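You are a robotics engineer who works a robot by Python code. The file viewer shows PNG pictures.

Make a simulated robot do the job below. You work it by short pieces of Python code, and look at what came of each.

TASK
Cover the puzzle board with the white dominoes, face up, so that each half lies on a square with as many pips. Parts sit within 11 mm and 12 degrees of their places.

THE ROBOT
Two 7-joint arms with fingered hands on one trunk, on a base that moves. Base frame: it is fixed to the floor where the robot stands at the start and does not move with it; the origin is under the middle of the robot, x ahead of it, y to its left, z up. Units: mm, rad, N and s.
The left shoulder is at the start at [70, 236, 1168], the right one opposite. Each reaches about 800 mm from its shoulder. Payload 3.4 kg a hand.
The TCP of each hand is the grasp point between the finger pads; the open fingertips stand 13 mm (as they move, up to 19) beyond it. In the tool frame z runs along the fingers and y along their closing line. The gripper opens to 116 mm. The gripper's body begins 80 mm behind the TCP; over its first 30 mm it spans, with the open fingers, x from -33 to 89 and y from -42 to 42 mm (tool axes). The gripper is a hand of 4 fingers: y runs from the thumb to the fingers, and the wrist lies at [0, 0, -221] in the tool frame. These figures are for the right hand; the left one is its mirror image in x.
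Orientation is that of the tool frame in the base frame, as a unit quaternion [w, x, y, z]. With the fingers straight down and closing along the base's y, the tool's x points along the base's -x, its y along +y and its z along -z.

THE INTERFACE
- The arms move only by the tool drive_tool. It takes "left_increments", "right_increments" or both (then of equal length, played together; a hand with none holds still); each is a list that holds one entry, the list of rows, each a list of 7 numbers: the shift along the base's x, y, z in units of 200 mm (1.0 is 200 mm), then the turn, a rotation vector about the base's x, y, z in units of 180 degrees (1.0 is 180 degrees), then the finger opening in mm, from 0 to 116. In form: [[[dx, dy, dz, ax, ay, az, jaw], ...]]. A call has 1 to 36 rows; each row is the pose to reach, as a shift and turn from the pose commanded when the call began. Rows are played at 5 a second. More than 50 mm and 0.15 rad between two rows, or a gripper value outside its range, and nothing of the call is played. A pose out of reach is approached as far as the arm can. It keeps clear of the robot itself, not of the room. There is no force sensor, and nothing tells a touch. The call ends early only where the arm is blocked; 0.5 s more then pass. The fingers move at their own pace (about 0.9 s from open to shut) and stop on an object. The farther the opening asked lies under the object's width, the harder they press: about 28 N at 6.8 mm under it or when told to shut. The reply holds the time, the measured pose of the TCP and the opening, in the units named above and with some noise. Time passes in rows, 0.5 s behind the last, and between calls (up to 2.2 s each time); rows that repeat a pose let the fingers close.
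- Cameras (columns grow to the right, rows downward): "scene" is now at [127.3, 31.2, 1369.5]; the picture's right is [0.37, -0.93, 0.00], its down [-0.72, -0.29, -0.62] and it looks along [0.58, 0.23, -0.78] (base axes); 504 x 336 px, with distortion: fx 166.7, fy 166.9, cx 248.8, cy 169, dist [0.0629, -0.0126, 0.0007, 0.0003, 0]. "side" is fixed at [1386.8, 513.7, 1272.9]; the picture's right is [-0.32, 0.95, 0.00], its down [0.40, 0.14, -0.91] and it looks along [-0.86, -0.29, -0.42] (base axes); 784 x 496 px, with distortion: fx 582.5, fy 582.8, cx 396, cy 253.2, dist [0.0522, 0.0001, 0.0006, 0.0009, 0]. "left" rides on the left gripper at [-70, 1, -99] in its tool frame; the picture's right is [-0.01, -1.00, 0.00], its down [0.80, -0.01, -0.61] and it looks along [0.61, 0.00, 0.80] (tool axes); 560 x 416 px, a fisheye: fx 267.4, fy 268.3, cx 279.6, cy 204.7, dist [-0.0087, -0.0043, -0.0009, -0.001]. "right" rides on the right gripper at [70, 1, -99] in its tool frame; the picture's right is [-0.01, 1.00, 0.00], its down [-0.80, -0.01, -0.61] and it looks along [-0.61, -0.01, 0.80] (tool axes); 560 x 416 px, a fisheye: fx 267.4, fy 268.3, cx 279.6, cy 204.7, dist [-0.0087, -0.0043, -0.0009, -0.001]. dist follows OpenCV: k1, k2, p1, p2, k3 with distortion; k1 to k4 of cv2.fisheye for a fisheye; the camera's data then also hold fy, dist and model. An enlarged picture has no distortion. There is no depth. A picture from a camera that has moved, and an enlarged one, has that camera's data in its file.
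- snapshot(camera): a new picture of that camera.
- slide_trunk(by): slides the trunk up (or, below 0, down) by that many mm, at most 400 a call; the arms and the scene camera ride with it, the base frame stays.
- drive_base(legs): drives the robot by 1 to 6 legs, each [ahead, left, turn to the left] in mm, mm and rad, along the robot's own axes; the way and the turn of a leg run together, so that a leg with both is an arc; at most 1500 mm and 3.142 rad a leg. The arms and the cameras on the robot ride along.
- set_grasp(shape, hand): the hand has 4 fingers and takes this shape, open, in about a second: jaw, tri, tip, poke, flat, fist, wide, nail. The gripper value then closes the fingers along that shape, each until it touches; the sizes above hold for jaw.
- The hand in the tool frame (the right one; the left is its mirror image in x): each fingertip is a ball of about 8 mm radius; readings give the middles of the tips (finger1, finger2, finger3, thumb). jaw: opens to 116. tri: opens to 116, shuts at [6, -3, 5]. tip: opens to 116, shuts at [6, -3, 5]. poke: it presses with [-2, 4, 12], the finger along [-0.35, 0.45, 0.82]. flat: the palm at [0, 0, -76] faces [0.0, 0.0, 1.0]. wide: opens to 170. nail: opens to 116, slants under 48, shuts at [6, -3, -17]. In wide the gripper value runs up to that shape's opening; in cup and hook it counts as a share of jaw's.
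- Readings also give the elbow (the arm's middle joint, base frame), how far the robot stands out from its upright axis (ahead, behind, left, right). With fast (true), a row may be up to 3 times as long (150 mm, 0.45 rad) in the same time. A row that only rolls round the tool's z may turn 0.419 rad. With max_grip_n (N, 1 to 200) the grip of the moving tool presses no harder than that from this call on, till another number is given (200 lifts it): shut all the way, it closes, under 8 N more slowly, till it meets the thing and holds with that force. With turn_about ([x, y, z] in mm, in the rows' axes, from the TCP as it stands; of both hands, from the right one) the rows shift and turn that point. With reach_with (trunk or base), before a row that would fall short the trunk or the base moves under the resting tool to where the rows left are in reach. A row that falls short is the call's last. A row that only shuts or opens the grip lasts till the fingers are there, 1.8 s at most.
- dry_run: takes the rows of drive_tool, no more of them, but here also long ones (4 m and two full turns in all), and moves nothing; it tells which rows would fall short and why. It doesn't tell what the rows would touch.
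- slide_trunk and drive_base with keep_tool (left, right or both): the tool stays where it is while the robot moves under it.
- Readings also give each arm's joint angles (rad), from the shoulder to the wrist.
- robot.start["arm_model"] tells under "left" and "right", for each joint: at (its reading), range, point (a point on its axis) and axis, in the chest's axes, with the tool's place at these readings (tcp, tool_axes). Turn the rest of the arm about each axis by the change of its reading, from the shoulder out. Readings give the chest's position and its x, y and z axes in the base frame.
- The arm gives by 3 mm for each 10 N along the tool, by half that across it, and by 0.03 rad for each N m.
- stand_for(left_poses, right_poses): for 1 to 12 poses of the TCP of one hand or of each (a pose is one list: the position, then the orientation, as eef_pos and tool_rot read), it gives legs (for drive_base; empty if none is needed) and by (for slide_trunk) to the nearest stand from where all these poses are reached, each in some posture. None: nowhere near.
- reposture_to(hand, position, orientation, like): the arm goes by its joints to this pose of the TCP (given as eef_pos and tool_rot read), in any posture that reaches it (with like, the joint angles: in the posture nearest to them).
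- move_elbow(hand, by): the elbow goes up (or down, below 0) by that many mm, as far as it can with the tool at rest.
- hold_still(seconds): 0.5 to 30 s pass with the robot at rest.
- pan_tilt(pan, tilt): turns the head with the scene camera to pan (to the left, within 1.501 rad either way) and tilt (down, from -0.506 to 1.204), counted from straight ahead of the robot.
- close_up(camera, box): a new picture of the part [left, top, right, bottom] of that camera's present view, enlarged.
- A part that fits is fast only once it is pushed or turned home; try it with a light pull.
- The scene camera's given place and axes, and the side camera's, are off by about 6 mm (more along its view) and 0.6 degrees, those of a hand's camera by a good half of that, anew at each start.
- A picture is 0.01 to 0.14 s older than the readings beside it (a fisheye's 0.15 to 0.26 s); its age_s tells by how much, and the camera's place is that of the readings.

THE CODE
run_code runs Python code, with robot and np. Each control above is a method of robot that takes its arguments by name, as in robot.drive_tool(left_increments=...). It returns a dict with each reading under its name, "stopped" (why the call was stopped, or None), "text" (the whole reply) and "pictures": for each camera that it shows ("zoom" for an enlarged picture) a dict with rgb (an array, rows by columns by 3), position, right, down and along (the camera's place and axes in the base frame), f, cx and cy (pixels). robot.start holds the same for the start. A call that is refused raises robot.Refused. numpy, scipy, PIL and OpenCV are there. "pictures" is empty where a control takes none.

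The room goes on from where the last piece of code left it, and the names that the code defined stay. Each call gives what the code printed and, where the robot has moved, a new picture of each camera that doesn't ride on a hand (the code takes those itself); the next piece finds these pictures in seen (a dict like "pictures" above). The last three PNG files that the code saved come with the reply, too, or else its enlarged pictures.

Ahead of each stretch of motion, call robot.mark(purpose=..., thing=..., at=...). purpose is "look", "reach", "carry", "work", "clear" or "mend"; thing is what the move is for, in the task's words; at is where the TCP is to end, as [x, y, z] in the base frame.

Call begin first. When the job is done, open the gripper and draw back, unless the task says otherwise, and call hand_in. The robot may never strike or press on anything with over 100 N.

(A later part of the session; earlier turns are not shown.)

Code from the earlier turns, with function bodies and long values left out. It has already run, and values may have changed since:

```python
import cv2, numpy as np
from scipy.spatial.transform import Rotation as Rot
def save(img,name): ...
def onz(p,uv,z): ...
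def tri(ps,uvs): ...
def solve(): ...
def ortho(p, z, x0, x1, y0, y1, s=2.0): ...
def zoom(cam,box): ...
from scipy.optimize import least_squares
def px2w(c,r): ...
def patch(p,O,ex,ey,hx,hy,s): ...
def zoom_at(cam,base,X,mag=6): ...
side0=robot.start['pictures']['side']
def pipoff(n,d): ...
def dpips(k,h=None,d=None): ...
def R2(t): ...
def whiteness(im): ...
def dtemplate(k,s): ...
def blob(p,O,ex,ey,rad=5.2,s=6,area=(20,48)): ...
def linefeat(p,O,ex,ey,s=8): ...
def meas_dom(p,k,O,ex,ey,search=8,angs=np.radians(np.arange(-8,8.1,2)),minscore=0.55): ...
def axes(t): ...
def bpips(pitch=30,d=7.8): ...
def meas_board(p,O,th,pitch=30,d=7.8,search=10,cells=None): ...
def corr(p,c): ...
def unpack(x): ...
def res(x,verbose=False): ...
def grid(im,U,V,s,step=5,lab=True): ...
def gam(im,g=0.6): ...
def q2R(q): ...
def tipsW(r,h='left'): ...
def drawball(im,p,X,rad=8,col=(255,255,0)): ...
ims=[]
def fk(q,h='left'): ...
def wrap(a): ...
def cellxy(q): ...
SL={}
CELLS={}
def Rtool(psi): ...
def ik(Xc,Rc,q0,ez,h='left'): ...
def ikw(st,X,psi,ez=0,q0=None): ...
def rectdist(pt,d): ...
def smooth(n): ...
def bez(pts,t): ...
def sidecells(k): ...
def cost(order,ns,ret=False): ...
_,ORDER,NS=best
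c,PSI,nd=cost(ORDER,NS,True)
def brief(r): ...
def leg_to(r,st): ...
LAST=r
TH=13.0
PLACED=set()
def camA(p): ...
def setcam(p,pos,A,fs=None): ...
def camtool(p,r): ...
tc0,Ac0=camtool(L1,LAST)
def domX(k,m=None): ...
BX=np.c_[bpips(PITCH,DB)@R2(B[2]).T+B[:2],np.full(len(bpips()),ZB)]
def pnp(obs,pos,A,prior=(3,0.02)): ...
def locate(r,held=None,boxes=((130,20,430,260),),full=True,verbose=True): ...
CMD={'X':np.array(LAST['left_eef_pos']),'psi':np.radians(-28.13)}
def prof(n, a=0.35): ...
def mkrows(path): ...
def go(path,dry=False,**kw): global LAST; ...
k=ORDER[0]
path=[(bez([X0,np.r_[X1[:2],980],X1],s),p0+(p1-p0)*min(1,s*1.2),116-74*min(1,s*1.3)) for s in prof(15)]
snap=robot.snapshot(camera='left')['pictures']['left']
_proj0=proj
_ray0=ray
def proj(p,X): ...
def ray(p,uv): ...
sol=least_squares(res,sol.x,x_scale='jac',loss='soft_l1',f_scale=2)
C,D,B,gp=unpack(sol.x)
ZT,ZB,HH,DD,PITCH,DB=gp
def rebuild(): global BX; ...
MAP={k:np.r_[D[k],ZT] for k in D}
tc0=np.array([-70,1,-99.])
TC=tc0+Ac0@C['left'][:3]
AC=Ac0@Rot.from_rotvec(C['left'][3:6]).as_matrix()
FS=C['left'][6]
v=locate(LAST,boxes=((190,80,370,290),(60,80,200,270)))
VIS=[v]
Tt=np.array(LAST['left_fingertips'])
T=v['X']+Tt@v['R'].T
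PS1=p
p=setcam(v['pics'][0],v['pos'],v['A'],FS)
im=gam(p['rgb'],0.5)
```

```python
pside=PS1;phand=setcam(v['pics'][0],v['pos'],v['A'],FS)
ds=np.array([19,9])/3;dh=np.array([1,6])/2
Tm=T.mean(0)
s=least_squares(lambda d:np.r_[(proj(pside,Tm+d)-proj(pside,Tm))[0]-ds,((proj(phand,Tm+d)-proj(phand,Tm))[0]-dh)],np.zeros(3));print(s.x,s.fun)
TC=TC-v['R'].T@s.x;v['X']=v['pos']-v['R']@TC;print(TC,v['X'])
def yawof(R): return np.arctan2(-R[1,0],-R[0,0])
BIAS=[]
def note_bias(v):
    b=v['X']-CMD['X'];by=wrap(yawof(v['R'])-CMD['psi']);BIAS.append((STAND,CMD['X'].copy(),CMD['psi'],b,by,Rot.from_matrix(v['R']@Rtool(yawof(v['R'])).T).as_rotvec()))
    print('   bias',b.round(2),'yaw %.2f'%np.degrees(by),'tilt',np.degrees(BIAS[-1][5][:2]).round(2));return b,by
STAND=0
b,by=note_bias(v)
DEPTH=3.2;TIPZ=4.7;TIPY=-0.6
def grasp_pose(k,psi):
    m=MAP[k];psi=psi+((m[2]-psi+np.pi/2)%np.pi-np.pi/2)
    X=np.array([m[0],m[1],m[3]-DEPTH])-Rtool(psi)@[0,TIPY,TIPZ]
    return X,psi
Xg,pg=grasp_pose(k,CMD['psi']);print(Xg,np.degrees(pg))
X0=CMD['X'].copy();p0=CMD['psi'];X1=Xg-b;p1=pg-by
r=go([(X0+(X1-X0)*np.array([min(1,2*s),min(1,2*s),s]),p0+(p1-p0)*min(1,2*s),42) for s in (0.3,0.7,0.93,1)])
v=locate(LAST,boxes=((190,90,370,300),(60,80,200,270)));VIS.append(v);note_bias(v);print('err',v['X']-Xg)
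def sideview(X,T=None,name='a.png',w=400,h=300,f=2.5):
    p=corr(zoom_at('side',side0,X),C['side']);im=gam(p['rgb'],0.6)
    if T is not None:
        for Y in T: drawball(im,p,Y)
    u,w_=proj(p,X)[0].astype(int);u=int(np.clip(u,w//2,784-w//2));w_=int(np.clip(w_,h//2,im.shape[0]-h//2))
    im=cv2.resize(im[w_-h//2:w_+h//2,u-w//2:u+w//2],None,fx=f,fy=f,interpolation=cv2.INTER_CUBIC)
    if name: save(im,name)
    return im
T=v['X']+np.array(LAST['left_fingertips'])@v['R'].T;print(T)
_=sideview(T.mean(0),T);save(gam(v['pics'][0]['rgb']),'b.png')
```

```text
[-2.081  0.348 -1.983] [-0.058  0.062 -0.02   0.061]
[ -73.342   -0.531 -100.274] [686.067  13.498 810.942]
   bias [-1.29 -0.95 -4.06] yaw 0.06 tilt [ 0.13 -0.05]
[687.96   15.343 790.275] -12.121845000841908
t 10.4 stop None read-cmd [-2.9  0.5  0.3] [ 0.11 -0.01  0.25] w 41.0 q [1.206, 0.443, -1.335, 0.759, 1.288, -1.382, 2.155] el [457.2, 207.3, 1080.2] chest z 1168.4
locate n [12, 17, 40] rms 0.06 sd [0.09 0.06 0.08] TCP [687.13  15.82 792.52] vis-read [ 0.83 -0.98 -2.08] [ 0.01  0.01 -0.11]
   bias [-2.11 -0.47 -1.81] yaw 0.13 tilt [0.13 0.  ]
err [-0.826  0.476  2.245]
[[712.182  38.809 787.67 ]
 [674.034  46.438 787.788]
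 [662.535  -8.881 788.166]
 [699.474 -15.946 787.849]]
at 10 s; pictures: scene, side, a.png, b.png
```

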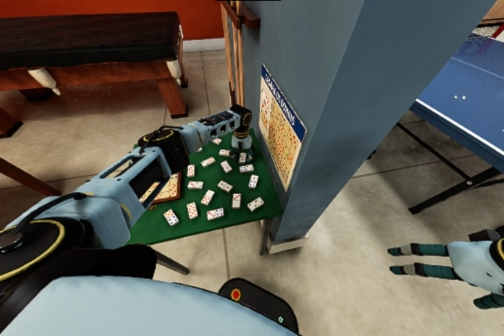

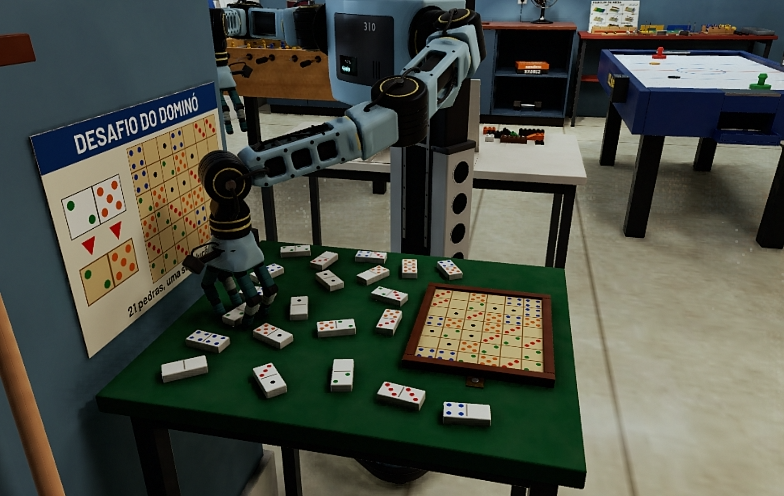

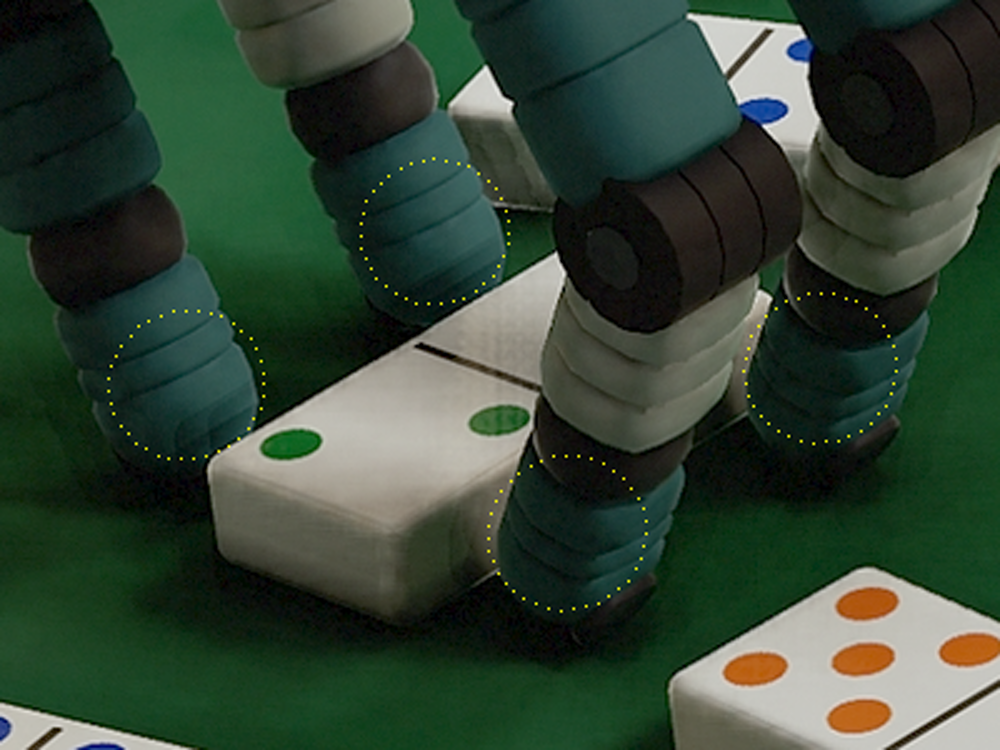

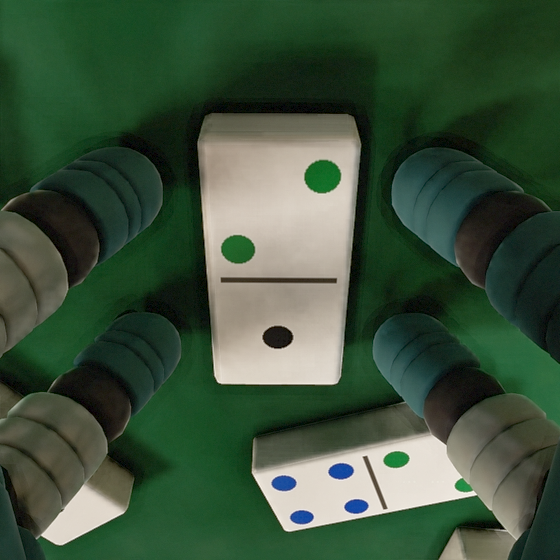

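```python
BIAS.pop()
r=go([(CMD['X'],CMD['psi'],0)],max_grip_n=10);print(r['left_fingertips'])
def held_pose(k,pics,guess):
    # guess: (origin, R) of the domino's top face in the tool frame; returns the same, measured
    O,Rd=guess
    M=np.c_[dpips(k),np.zeros(len(dpips(k)))]
    for it in range(2):
        obs=[]
        for p in pics:
            q=setcam(p,TC,AC,FS)
            mm=meas_dom(q,k,O,Rd[:,0],Rd[:,1],search=6 if it==0 else 2,angs=np.radians([-4,-2,0,2,4] if it==0 else [0]),minscore=0.5)
            if mm and mm[1]: obs.append((q,M[[i for i,u in mm[1]]],np.array([u for i,u in mm[1]])))
        if not obs: return None
        def f(x):
            Rr=Rd@Rot.from_rotvec(x[3:]).as_matrix();o=[]
            for q,m,uv in obs:
                X=O+x[:3]+m@Rr.T;o.append(((proj(q,X)-uv)/q['f']*((X-q['position'])@q['along'])[:,None]).ravel()/0.05)
            tl=Rr[:2,2]
            return np.r_[np.concatenate(o),tl/0.02,x[:3]/5]
        s=least_squares(f,np.zeros(6),x_scale=[1,1,1,.01,.01,.01],loss='soft_l1',f_scale=2)
        O=O+s.x[:3];Rd=Rd@Rot.from_rotvec(s.x[3:]).as_matrix()
    sd_=np.sqrt(np.diag(np.linalg.inv(s.jac.T@s.jac)))
    print('held',k,'n',[len(o[1]) for o in obs],'O',O.round(2),'yaw %.2f'%np.degrees(np.arctan(Rd[1,0]/Rd[0,0])),'tilt',np.degrees(Rd[:2,2]).round(2),'rms %.3f'%(s.fun[:-5].std()*0.05),'sd',sd_[:3].round(2))
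    return O,Rd
def held_guess(k,X,psi):
    m=MAP[k];Rt=Rtool(psi);return Rt.T@(np.array([m[0],m[1],m[3]])-X),Rt.T@Rot.from_euler('z',m[2]).as_matrix()
HG=held_guess(k,Xg,pg);print(HG[0])
v=locate(LAST,held=k,boxes=((190,90,370,300),(60,80,200,270)));print('err',v['X']-Xg)
H=held_pose(k,v['pics'][:1],HG);print('world',v['X']+v['R']@H[0],MAP[k])
T=v['X']+np.array(LAST['left_fingertips'])@v['R'].T;print(T)
_=sideview(T.mean(0),T);save(gam(v['pics'][0]['rgb']),'b.png')
```

```text
t 11.8 stop None read-cmd [-2.9  0.3  0.1] [ 0.11 -0.01  0.25] w 23.2 q [1.206, 0.443, -1.335, 0.759, 1.288, -1.382, 2.155] el [457.2, 207.3, 1080.2] chest z 1168.4
[[-19.4, 19.4, 5.2], [19.7, 20.7, 4.7], [19.0, -19.1, 4.0], [-18.3, -18.6, 4.6]]
[ 0.  -0.6  1.5]
locate n [0, 17, 20] rms 0.07 sd [0.35 0.22 0.45] TCP [687.42  15.94 790.77] vis-read [ 1.12 -0.66 -3.63] [-0.01  0.   -0.11]
err [-0.544  0.592  0.497]
held (2, 1) n [5] O [-1.1  -0.38  1.13] yaw -0.84 tilt [0.45 0.64] rms 0.060 sd [0.24 0.03 0.35]
world [688.409  15.332 789.639] [687.834  14.757   2.93  788.775]
[[710.437  30.87  785.604]
 [672.469  40.299 786.114]
 [664.849   1.228 786.742]
 [701.433  -6.065 786.135]]
at 12 s; pictures: scene, side, a.png, b.png
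```

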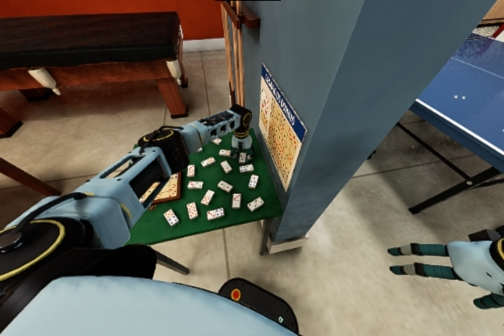

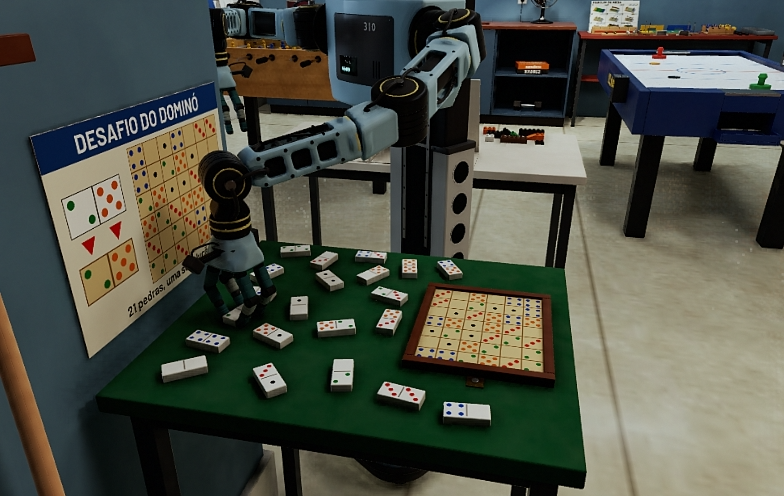

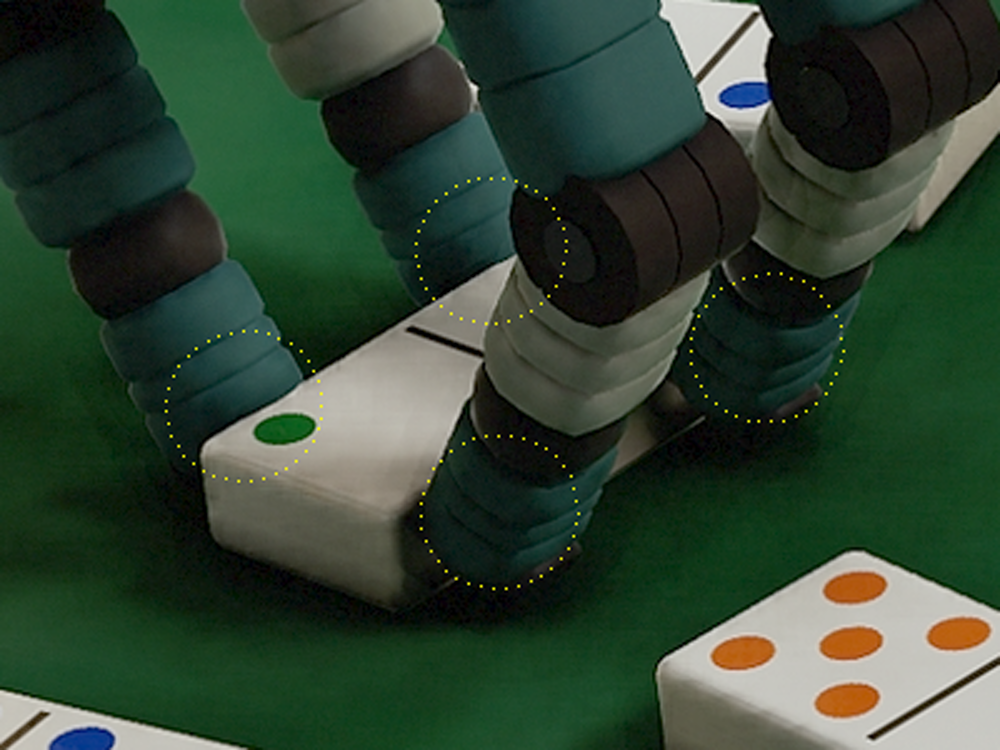

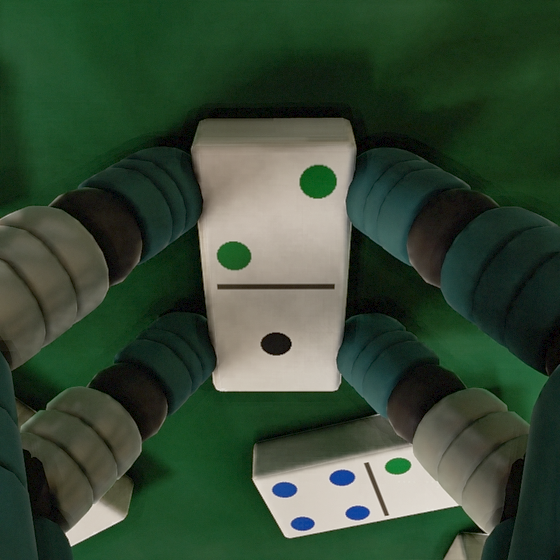

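```python
note_bias(v)
def sst(t): t=np.clip(t,0,1);return t*t*(3-2*t)
def travel(X1,p1,zc,j0,j1,n_up=1,n_down=0,settle=1,bow=None,X0=None,p0=None):
    X0=CMD['X'].copy() if X0 is None else np.array(X0,float);p0=CMD['psi'] if p0 is None else p0
    X1=np.array(X1,float);n=6
    while True:
        s=prof(n,0.35 if n<14 else 0.22);m=np.diff(np.r_[0,s]).max()
        if m*abs(p1-p0)<0.147 and m*np.hypot(*(X1-X0)[:2])<42: break
        n+=1
    s=np.r_[np.zeros(n_up),s,np.ones(n_down)];N=len(s);path=[]
    for i in range(N):
        up=sst((i+1)/(n_up+3));dn=sst((i+1-(N-n_down-4))/(n_down+4)) if n_down==0 else 1-(1-np.clip((i+1-(N-n_down-3))/(n_down+3),0,1))**3*(1+3*np.clip((i+1-(N-n_down-3))/(n_down+3),0,1))
        z=X0[2]+(zc-X0[2])*up+(X1[2]-zc)*dn
        xy=X0[:2]+(X1-X0)[:2]*s[i]+(0 if bow is None else np.array(bow)*4*s[i]*(1-s[i]))
        path.append((np.r_[xy,z],p0+(p1-p0)*s[i],j0+(j1-j0)*min(1,2*s[i])))
    return path+[path[-1]]*settle
def bias_at(X,psi=None):
    L=[b for b in BIAS if b[0]==STAND] or BIAS
    w=np.array([1/(30**2+np.sum((b[1][:2]-X[:2])**2))**1.5 for b in L]);w/=w.sum()
    return sum(a*b[3] for a,b in zip(w,L)),sum(a*b[4] for a,b in zip(w,L))
def tool_for(H,xy,th,ztop,psi_near):
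    # tool pose that puts the held domino's top centre at xy,ztop with direction th
    O,Rd=H;a=np.arctan2(*(Rtool(0)@Rd[:,0])[1::-1]);psi=psi_near+wrap(th-a-psi_near)
    return np.r_[xy,ztop]-Rtool(psi)@O,psi
ZP=ZB+TH
def carry(k,H,psi,dry=False,tgt=None,bow=None):
    tgt=SL[k] if tgt is None else tgt
    X,ps=tool_for(H,tgt[:2],tgt[2],ZP+TH+6,psi);assert abs(ps-psi)<0.3,(ps,psi)
    b,by=bias_at(X);path=travel(X-b,ps-by,845,0,0,bow=bow)
    t=go(path,dry=True)
    if dry or not t.startswith('every row'): print(len(path),t);return None
    robot.mark(purpose='carry',thing='white domino %d-%d'%k,at=[float(a) for a in np.r_[X[:2],X[2]-12].round()])
    return go(path)
r=carry(k,H,np.radians(PSI[0][1]))
BOX=((190,90,370,300),(170,10,390,150),(60,80,200,270),(360,80,500,270))
if r:
    v=locate(LAST,held=k,boxes=BOX);note_bias(v);H=held_pose(k,v['pics'][:1],H);print('world',v['X']+v['R']@H[0],SL[k])
    save(v['snap']['rgb'],'b.png');_=sideview(v['X'])
```

```text
bias [-1.83 -0.35 -3.56] yaw 0.14 tilt [ 0.1  -0.01]
t 18.0 stop None read-cmd [-1.5 -0.   0.6] [-0.01  0.11  0.02] w 23.5 q [1.025, 1.415, -1.332, 1.361, 1.553, -1.258, -1.045] el [380.9, 449.5, 1139.1] chest z 1170.4
locate n [4, 20, 12, 16, 85] rms 0.08 sd [0.05 0.06 0.04] TCP [655.76 355.17 819.02] vis-read [ 0.56  0.27 -4.28] [ 0.41 -0.1   0.27]
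   bias [-0.96  0.24 -3.64] yaw 0.29 tilt [0.4  0.02]
held (2, 1) n [5] O [-1.01 -0.45  1.07] yaw -0.68 tilt [0.2  0.91] rms 0.053 sd [0.27 0.03 0.39]
world [654.703 355.52  817.953] [654.024 354.554   0.116]
at 18 s; pictures: scene, side, b.png, a.png
```

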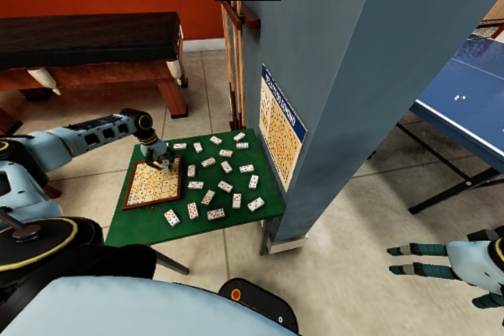

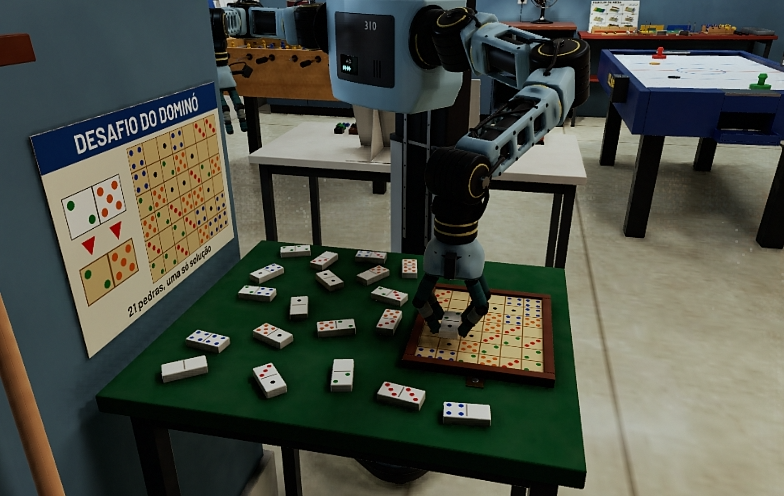

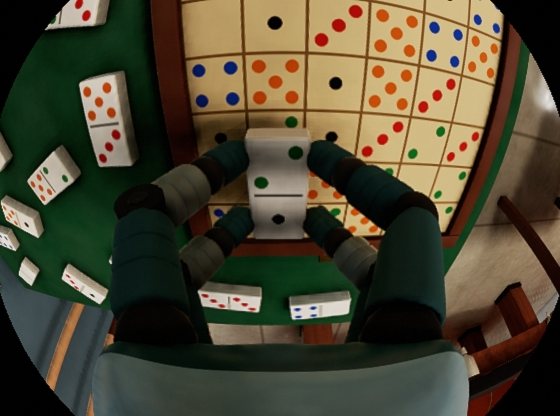

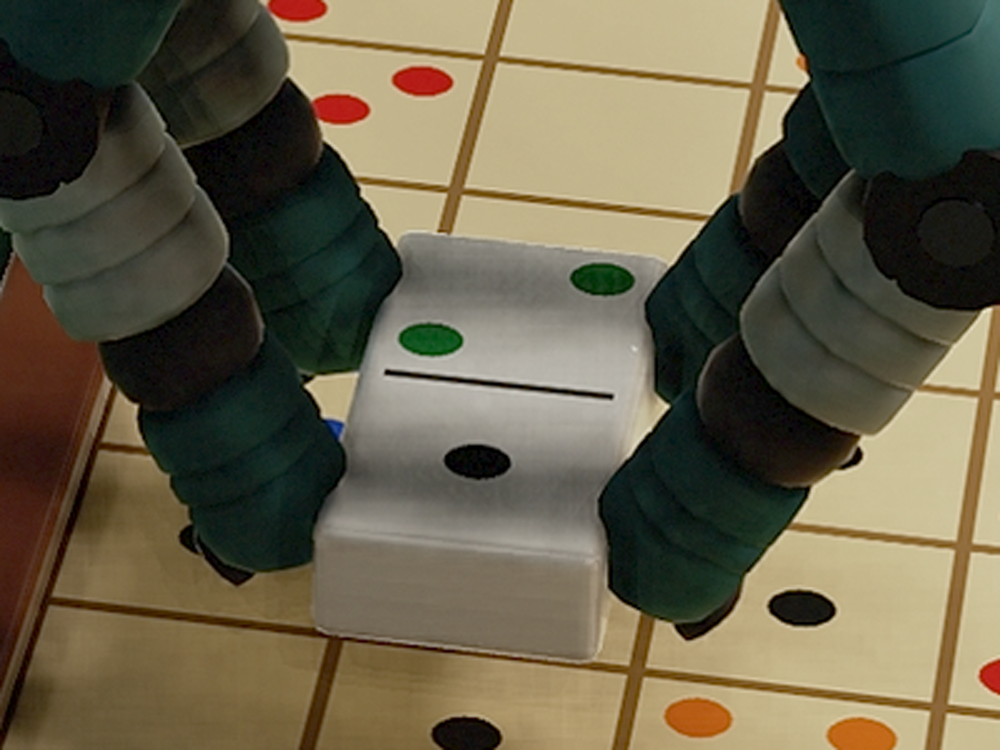

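```python
p=corr(zoom_at('side',side0,v['X']),C['side'])
Ow=v['X']+v['R']@H[0];Rw=v['R']@H[1]
m=meas_dom(p,k,Ow,Rw[:,0],Rw[:,1],search=3,angs=[0]);M=np.c_[dpips(k),np.zeros(len(dpips(k)))]
print('side minus predicted px',[(u-proj(p,Ow+Rw@M[i])[0]).round(1) for i,u in m[1]])
ims=[]
for xx in (19,28.7):
    im,ok,U,V=patch(p,Ow+Rw[:,0]*xx,Rw[:,1],Rw[:,2],40,20,14);ims.append(grid(gam(im),U,V,14,step=2 if xx==19 else 2)[200:])
    for z_ in (0,-13): cv2.line(ims[-1],(0,int((20-z_)*14)-200),(1120,int((20-z_)*14)-200),(0,255,255),1)
save(np.vstack(ims),'a.png')
```

```text
Traceback (most recent call last):
  File "code29", line 5, in <module>
    print('side minus predicted px',[(u-proj(p,Ow+Rw@M[i])[0]).round(1) for i,u in m[1]])
                                                                                   ~^^^
TypeError: 'NoneType' object is not subscriptable
at 18 s; pictures: 155_zoom.png
```

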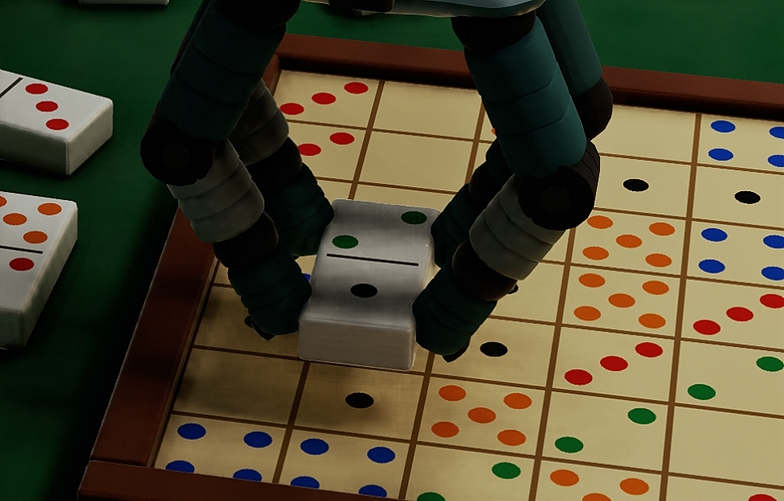

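```python
def flat(w,s):
    kk=cv2.getStructuringElement(cv2.MORPH_ELLIPSE,(int(8.5*s)|1,)*2);ws=cv2.GaussianBlur(w,(0,0),0.3*s)
    c=cv2.morphologyEx(ws,cv2.MORPH_CLOSE,kk);return ws/np.maximum(c,30)
def meas_dom(p,k,O,ex,ey,search=8,angs=np.radians(np.arange(-8,8.1,2)),minscore=0.55):
    s=3;T=dtemplate(k,s);best=(-1,)
    for a in angs:
        e1=np.cos(a)*ex+np.sin(a)*ey;e2=-np.sin(a)*ex+np.cos(a)*ey
        im,ok,U,V=patch(p,O,e1,e2,27+search,12+search,s)
        if ok.mean()<0.6: return None
        r=cv2.matchTemplate(flat(whiteness(im),s),T,cv2.TM_CCOEFF_NORMED)
        i,j=np.unravel_index(r.argmax(),r.shape)
        if r[i,j]>best[0]: best=(r[i,j],np.asarray(O)+(j/s-search)*e1+(search-i/s)*e2,e1,e2)
    sc,O,ex,ey=best
    if sc<minscore: return None
    out=[];M=dpips(k)
    for i,(a,b) in enumerate(M[:-2]):
        X=blob(p,O+a*ex+b*ey,ex,ey)
        if X is not None: out.append((i,proj(p,X)[0]))
    lf=linefeat(p,O,ex,ey)
    if lf is not None and lf[1] is not None:
        pf,v0=lf
        for i,v in ((len(M)-2,v0-8),(len(M)-1,v0+8)): out.append((i,proj(p,O+np.polyval(pf,v)*ex+v*ey)[0]))
    return sc,out
m=meas_dom(p,k,Ow,Rw[:,0],Rw[:,1],search=3,angs=[0]);M=np.c_[dpips(k),np.zeros(len(dpips(k)))]
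print(m[0],'side minus predicted px',[(u-proj(p,Ow+Rw@M[i])[0]).round(1) for i,u in m[1]])
ims=[]
for xx in (19,28.7):
    im,ok,U,V=patch(p,Ow+Rw[:,0]*xx,Rw[:,1],Rw[:,2],40,20,14);ims.append(grid(gam(im),U,V,14,step=2)[200:].copy())
    for z_ in (0,-13): cv2.line(ims[-1],(0,int((20-z_)*14)-200),(1120,int((20-z_)*14)-200),(0,255,255),1)
save(np.vstack(ims),'a.png')
```

```text
0.9361582 side minus predicted px [array([-3.3,  1.6]), array([-4.1,  0.2]), array([-4.9,  1.5]), array([-3.6,  0.5]), array([-3.8,  1.4])]
at 18 s; pictures: a.png
```

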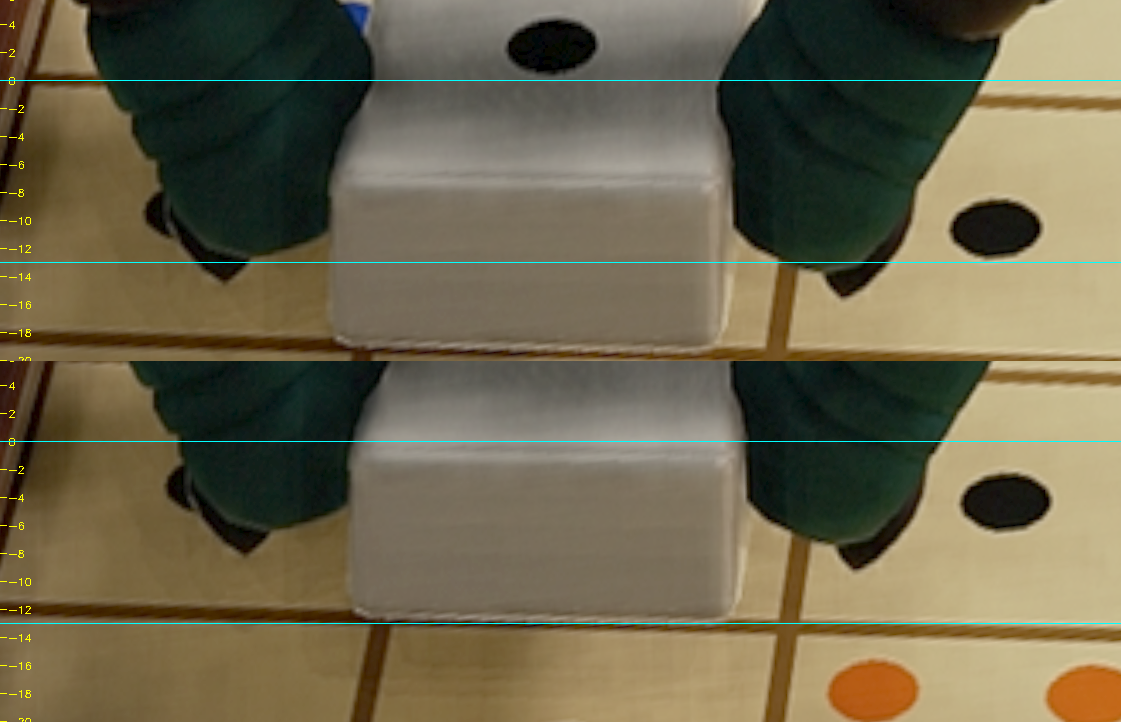

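```python
TH=12.5;ZP=ZB+TH
def side_shift(k,Ow,Rw,verbose=True):
    p=corr(zoom_at('side',side0,Ow),C['side']);M=np.c_[dpips(k),np.zeros(len(dpips(k)))]
    m=meas_dom(p,k,Ow,Rw[:,0],Rw[:,1],search=3,angs=[0],minscore=0.35)
    if not m or len(m[1])<1: print('side: not seen');return np.zeros(3)
    X=np.array([Ow+Rw@M[i] for i,u in m[1]]);U=np.array([u for i,u in m[1]])
    s=least_squares(lambda d:np.r_[(proj(p,X+d)-U).ravel()/0.5,d/1.0],np.zeros(3),loss='soft_l1')
    if verbose: print('side n',len(X),'shift',s.x.round(2))
    return s.x
def held_world(k,v,H):
    Ow=v['X']+v['R']@H[0];Rw=v['R']@H[1];Ow=Ow+side_shift(k,Ow,Rw);th=np.arctan2(Rw[1,0],Rw[0,0])
    return Ow,th,Rw
def slot_err(k,Ow,th,tgt=None):
    tgt=SL[k] if tgt is None else tgt;e=R2(-B[2])@(Ow[:2]-tgt[:2])
    print('  %s off its place: rows %.2f cols %.2f yaw %.2f; top over the laid level %.2f'%(k,e[0],e[1],np.degrees(wrap(th-tgt[2])),Ow[2]-ZP))
def lower(k,Ow,th,dz,tgt=None,extra=[]):
    tgt=SL[k] if tgt is None else tgt
    d=np.r_[tgt[:2],ZP+dz]-Ow;dp=wrap(tgt[2]-th);X0=CMD['X'].copy();p0=CMD['psi']
    ss=(0.25,0.62,0.88,0.98,1) if d[2]<-12 else (0.3,0.75,0.97,1)
    hs=(0.8,1,1,1,1)
    path=[(X0+d*np.array([h,h,s]),p0+dp*h,0) for s,h in zip(ss,hs)]
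    return go(path+[(path[-1][0],path[-1][1],j) for j in extra])
Ow,th,Rw=held_world(k,v,H);slot_err(k,Ow,th)
r=lower(k,Ow,th,0.4)
v=locate(LAST,held=k,boxes=BOX);note_bias(v);H=held_pose(k,v['pics'][:1],H)
Ow,th,Rw=held_world(k,v,H);slot_err(k,Ow,th);_=sideview(Ow)
```

```text
side n 5 shift [ 0.46 -0.86 -0.25]
  (2, 1) off its place: rows 1.14 cols -0.03 yaw 0.03; top over the laid level 19.48
t 19.2 stop None read-cmd [-1.8  0.7  0.3] [-0.01  0.11 -0.07] w 23.5 q [0.991, 1.395, -1.344, 1.337, 1.557, -1.213, -1.051] el [381.4, 447.9, 1134.9] chest z 1170.4
locate n [11, 16, 12, 16, 76] rms 0.08 sd [0.06 0.06 0.04] TCP [654.31 354.22 802.01] vis-read [ 0.51 -1.28 -1.89] [-0.11  0.07 -0.12]
   bias [-1.27 -0.61 -1.58] yaw -0.18 tilt [-0.12  0.18]
held (2, 1) n [5] O [-1.   -0.46  1.07] yaw -0.71 tilt [0.12 1.01] rms 0.053 sd [0.26 0.03 0.37]
side n 5 shift [ 0.62  0.2  -1.34]
  (2, 1) off its place: rows -0.11 cols 0.24 yaw -0.44; top over the laid level 1.38
at 19 s; pictures: scene, side, a.png
```

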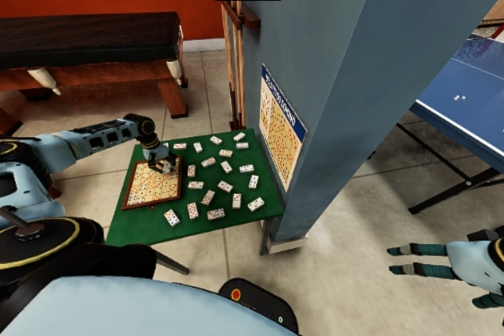

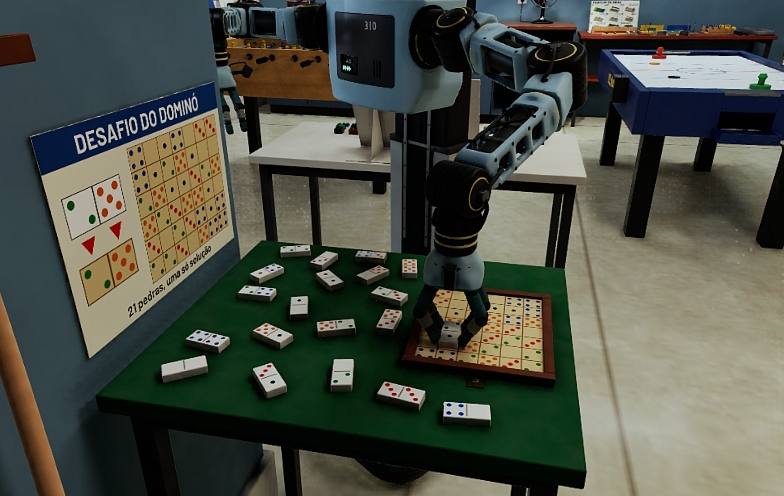

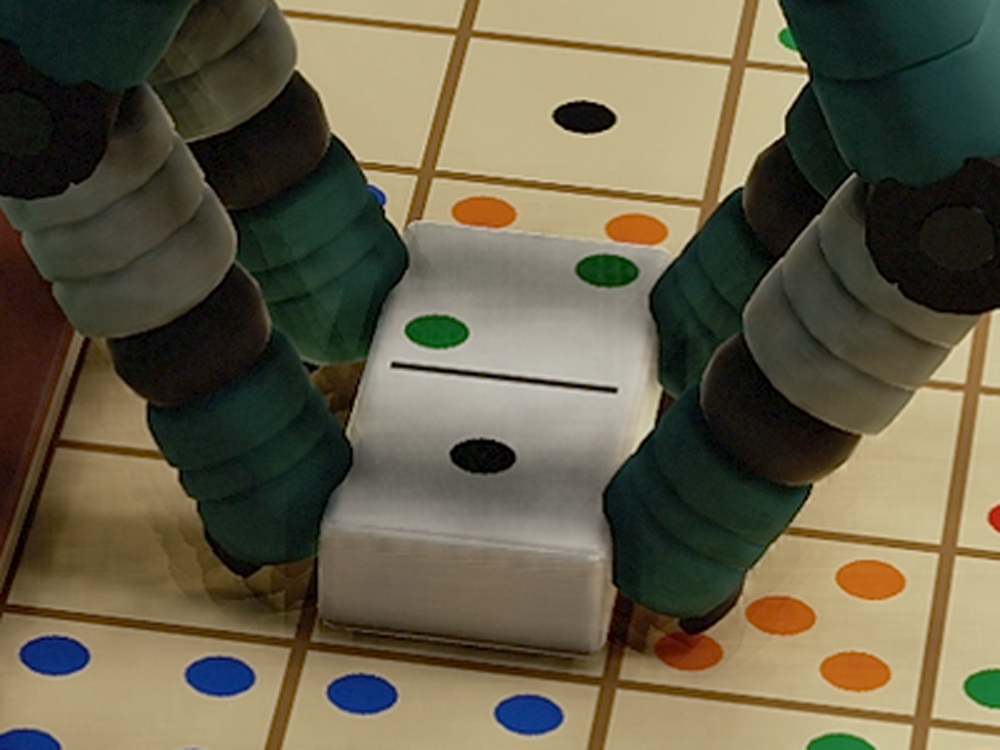

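```python
BIAS.pop()
def release(k):
    X0=CMD['X'].copy();p0=CMD['psi']
    robot.mark(purpose='clear',thing='white domino %d-%d'%k,at=[float(a) for a in (X0+[0,0,3]).round()])
    return go([(X0,p0,36),(X0+[0,0,3],p0,36)])
def fit_flat(k,m,z=None,verbose=True,search=5):
    # pose of a flat domino from the side camera
    z=m[3] if z is None else z;O=np.array([m[0],m[1],z]);p=corr(zoom_at('side',side0,O),C['side'])
    mm=meas_dom(p,k,O,*axes(m[2]),search=search,angs=np.radians([-4,-2,0,2,4]),minscore=0.6)
    if not mm or len(mm[1])<2:
        if verbose: print('side: cannot see',k)
        return None
    ii=[i for i,u in mm[1]];W=onz(p,[u for i,u in mm[1]],z)[:,:2];M=dpips(k)[ii]
    s=least_squares(lambda x:(M@R2(x[2]).T+x[:2]-W).ravel(),m[:3])
    return np.r_[s.x,z],s.fun.std(),len(ii)
def check_landed(k,H):
    v=locate(LAST,held=k,boxes=BOX,verbose=False)
    g=(v['R'].T@(np.r_[SL[k][:2],ZP]-v['X']),v['R'].T@Rot.from_euler('z',SL[k][2]).as_matrix())
    Hh=held_pose(k,[zoom('left',(190,60,370,280))],g)
    PLACED.add(k);MAP[k]=np.r_[SL[k],ZP]
    if Hh is None: print('landing not seen');return v,False
    Ow=v['X']+v['R']@Hh[0];Rw=v['R']@Hh[1];th=np.arctan2(Rw[1,0],Rw[0,0]);slot_err(k,Ow,th);print('   tilt',np.degrees(Rw[:2,2]).round(1))
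    MAP[k]=np.r_[Ow[:2],th,ZP]
    return v,abs(Ow[2]-ZP)<1.8 and np.abs(Rw[:2,2]).max()<0.06
def update_side(ks):
    for k in ks:
        f=fit_flat(k,MAP[k])
        if f is not None:
            print('side',k,'n',f[2],'rms %.2f'%f[1],'moved',(f[0][:2]-MAP[k][:2]).round(2),end='');MAP[k]=f[0]
            if k in PLACED: slot_err(k,np.r_[f[0][:2],ZP],f[0][2])
            else: print()
DEPTH=2.4
def reach(k,psi,jaw=42,dry=False,zc=840,bow=None,settle=2,up=0):
    Xg,pg=grasp_pose(k,psi);b,by=bias_at(Xg)
    path=travel(Xg-b+[0,0,up],pg-by,zc,36,jaw,n_up=1,n_down=3,settle=settle,bow=bow)
    t=go(path,dry=True)
    if dry or not t.startswith('every row'):
        print(len(path),t);print(np.array([np.r_[a,np.degrees(b_),j] for a,b_,j in path]).round(1));return None
    robot.mark(purpose='reach',thing='white domino %d-%d'%k,at=[float(a) for a in Xg.round()])
    go(path);return Xg,pg
r=release(k);v,ok=check_landed(k,H);print(ok);_=sideview(np.r_[SL[k][:2],ZP])
reach(ORDER[1],np.radians(PSI[1][0]),dry=True)
```

```text
t 20.8 stop None read-cmd [-2.9 -0.9  0.2] [-0.13  0.22 -0.07] w 36.4 q [0.995, 1.4, -1.34, 1.346, 1.555, -1.22, -1.047] el [384.5, 444.4, 1137.2] chest z 1170.4
held (2, 1) n [5] O [-0.71 -0.53  4.04] yaw -0.73 tilt [-0.46  0.54] rms 0.062 sd [0.28 0.03 0.41]
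  (2, 1) off its place: rows -0.81 cols 0.37 yaw -0.43; top over the laid level 0.73
   tilt [-0.3 -0.5]
True
15 every row is in reach
left fingertips at the last pose, as now bent (base frame): [[636.0, 63.0, 791.0], [670.0, 80.0, 791.0], [647.0, 126.0, 791.0], [613.0, 110.0, 791.0]]
[[ 655.6  354.8  811.8 -174.3   36. ]
 [ 655.3  348.2  823.3 -173.8   36.3]
 [ 654.1  323.6  834.8 -171.9   37.4]
 [ 652.4  285.7  840.  -168.9   39.2]
 [ 650.5  245.1  840.  -165.8   41.1]
 [ 648.6  204.4  840.  -162.6   42. ]
 [ 646.8  163.8  840.  -159.4   42. ]
 [ 645.   125.9  834.  -156.5   42. ]
 [ 643.9  101.3  821.6 -154.6   42. ]
 [ 643.6   94.7  809.  -154.1   42. ]
 [ 643.6   94.7  799.9 -154.1   42. ]
 [ 643.6   94.7  795.6 -154.1   42. ]
 [ 643.6   94.7  794.9 -154.1   42. ]
 [ 643.6   94.7  794.9 -154.1   42. ]
 [ 643.6   94.7  794.9 -154.1   42. ]]
at 21 s; pictures: scene, side, a.png
```

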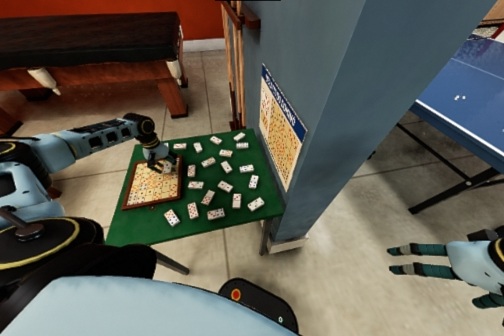

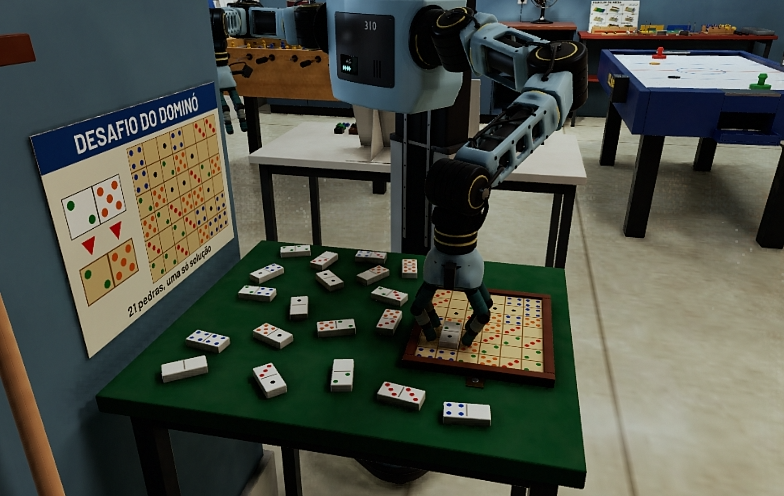

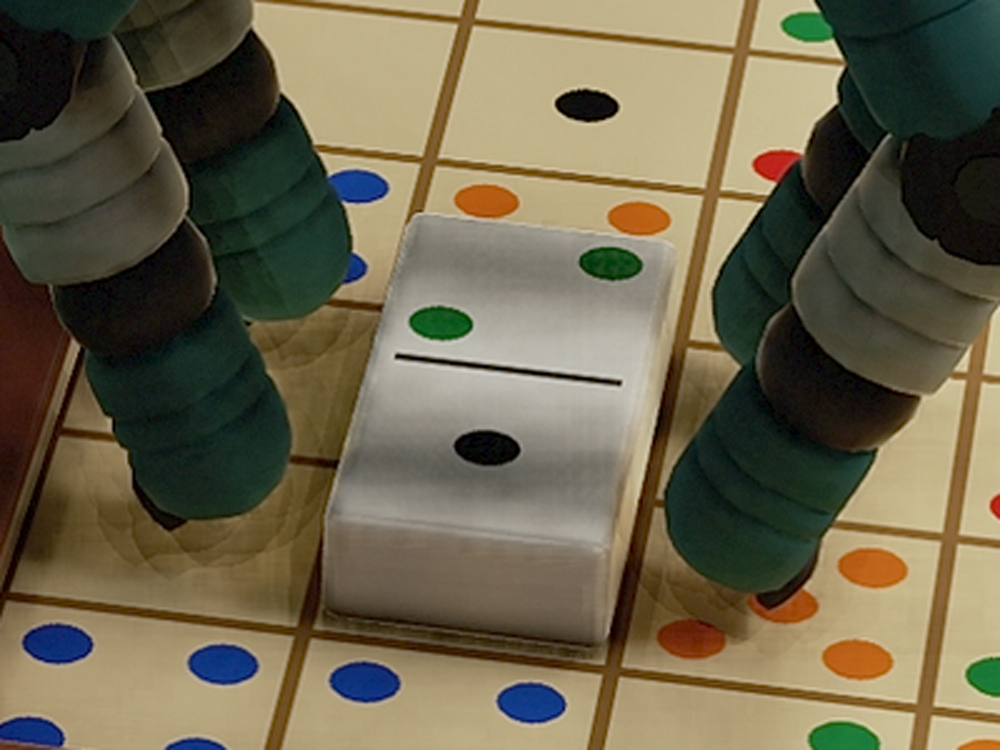

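```python
i=1;k=ORDER[i]
Xg,pg=reach(k,np.radians(PSI[i][0]))
update_side([ORDER[i-1]])
v=locate(LAST,boxes=BOX);note_bias(v);print('err',(v['X']-Xg).round(2))
_=sideview(Xg);save(v['snap']['rgb'],'b.png')
```

```text
t 24.6 stop None read-cmd [-0.9 -0.7  2.1] [ 0.14 -0.09 -0.06] w 41.9 q [1.155, 0.852, -1.422, 1.328, 1.344, -1.344, -0.148] el [452.7, 321.3, 1090.9] chest z 1169.9
side (2, 1) n 5 rms 0.05 moved [-0.83 -0.16]  (2, 1) off its place: rows -1.65 cols 0.30 yaw -0.43; top over the laid level 0.00
locate n [3, 0, 0, 0, 35] rms 0.15 sd [0.11 0.15 0.16] TCP [642.15  91.96 792.25] vis-read [-0.55 -2.04 -4.75] [ 0.15 -0.11 -0.03]
   bias [-1.43 -2.71 -2.62] yaw -0.09 tilt [ 0.28 -0.19]
err [ 0.12 -2.08  1.18]
at 25 s; pictures: scene, side, a.png, b.png
```

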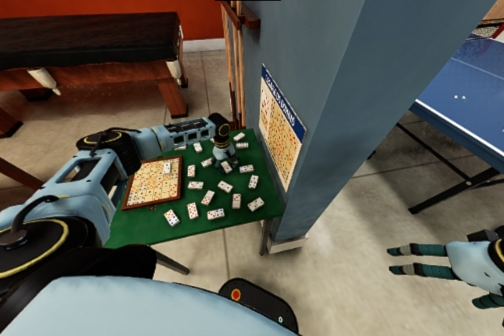

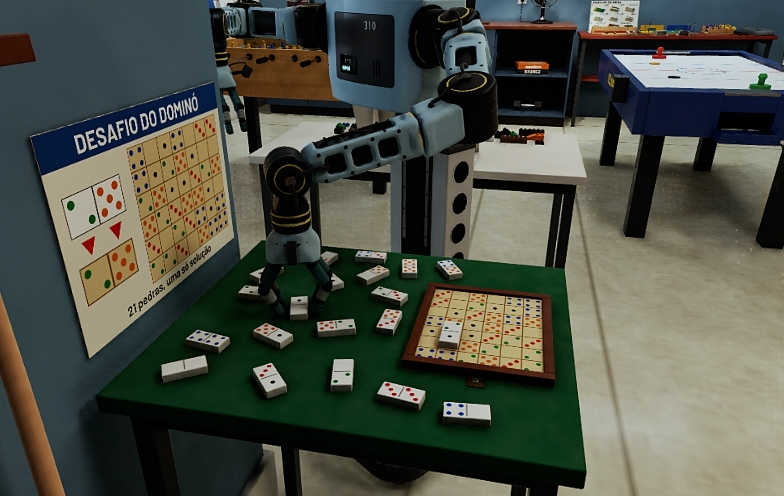

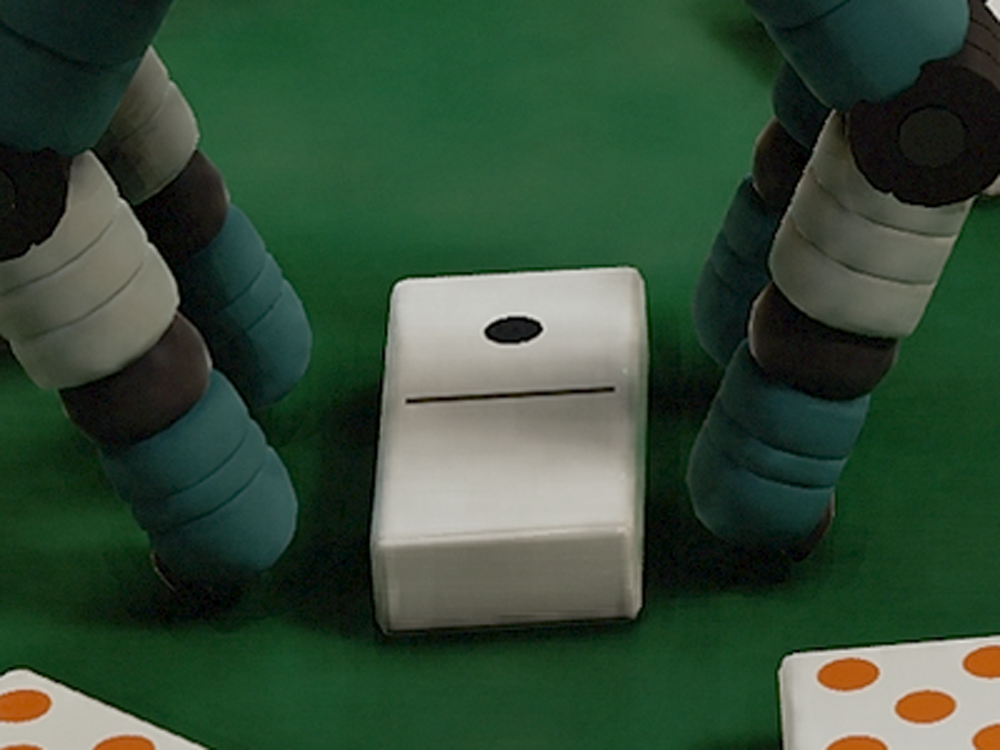

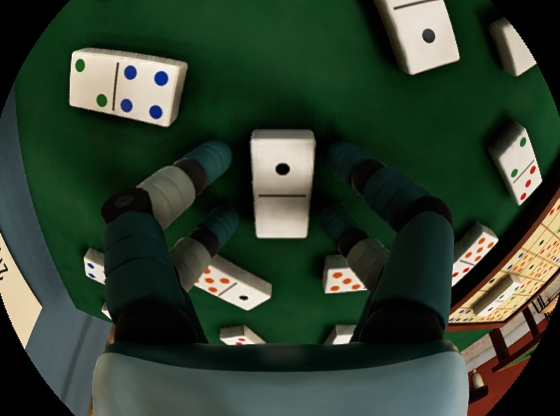

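```python
TH=13.0;ZP=ZB+13.1;update_side([ORDER[0]])
def grip(k,v,Xg,pg,jaw=42):
    e=Xg-v['X'];ey=wrap(pg-yawof(v['R']));X1=CMD['X']+e;p1=CMD['psi']+ey
    if abs(e[2])>0.6 or np.abs(e[:2]).max()>1.5: path=[(X1,p1,jaw-4),(X1,p1,0)]
    else: path=[(CMD['X'],CMD['psi'],0)]
    r=go(path,max_grip_n=10)
    H=held_pose(k,[zoom('left',BOX[0])],held_guess(k,Xg,pg))
    ok=H is not None and 21<r['left_width']<27.5 and np.abs(H[1][:2,2]).max()<0.09
    return H,ok
def hover_measure(k,H,tgt=None):
    v=locate(LAST,held=k,boxes=BOX);note_bias(v);H=held_pose(k,v['pics'][:1],H)
    Ow,th,Rw=held_world(k,v,H);slot_err(k,Ow,th,tgt)
    return v,H,Ow,th,Rw
H,ok=grip(k,v,Xg,pg);print(ok)
if ok:
    r=carry(k,H,np.radians(PSI[i][1]))
    if r:
        v,H,Ow,th,Rw=hover_measure(k,H);save(v['snap']['rgb'],'b.png');_=sideview(Ow)
```

```text
side (2, 1) n 5 rms 0.05 moved [ 0.01 -0.  ]  (2, 1) off its place: rows -1.64 cols 0.30 yaw -0.45; top over the laid level 0.00
t 26.1 stop None read-cmd [-2.3  0.2  0.9] [ 0.14 -0.09  0.34] w 25.3 q [1.15, 0.86, -1.422, 1.335, 1.342, -1.34, -0.141] el [451.1, 324.8, 1093.6] chest z 1169.9
held (0, 1) n [3] O [ 0.23 -1.26  1.95] yaw -0.77 tilt [-1.18  0.79] rms 0.013 sd [0.31 0.03 0.44]
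True
t 30.4 stop None read-cmd [-2.3  0.7  0.7] [-0.02  0.32  0.38] w 25.3 q [1.004, 1.623, -1.41, 1.78, 1.515, -1.169, -2.379] el [337.2, 481.9, 1165.3] chest z 1170.3
locate n [11, 22, 16, 18, 70] rms 0.08 sd [0.05 0.07 0.05] TCP [577.49 329.7  820.6 ] vis-read [-0.81 -1.8  -3.5 ] [-0.12 -0.1  -0.17]
   bias [-3.08 -1.14 -2.78] yaw 0.21 tilt [-0.13  0.22]
held (0, 1) n [3] O [ 0.   -1.24  1.95] yaw -0.56 tilt [-0.04  0.41] rms 0.003 sd [0.3  0.03 0.43]
side: not seen
  (0, 1) off its place: rows -2.24 cols -0.77 yaw -0.26; top over the laid level 19.83
at 30 s; pictures: scene, side, b.png, a.png
```

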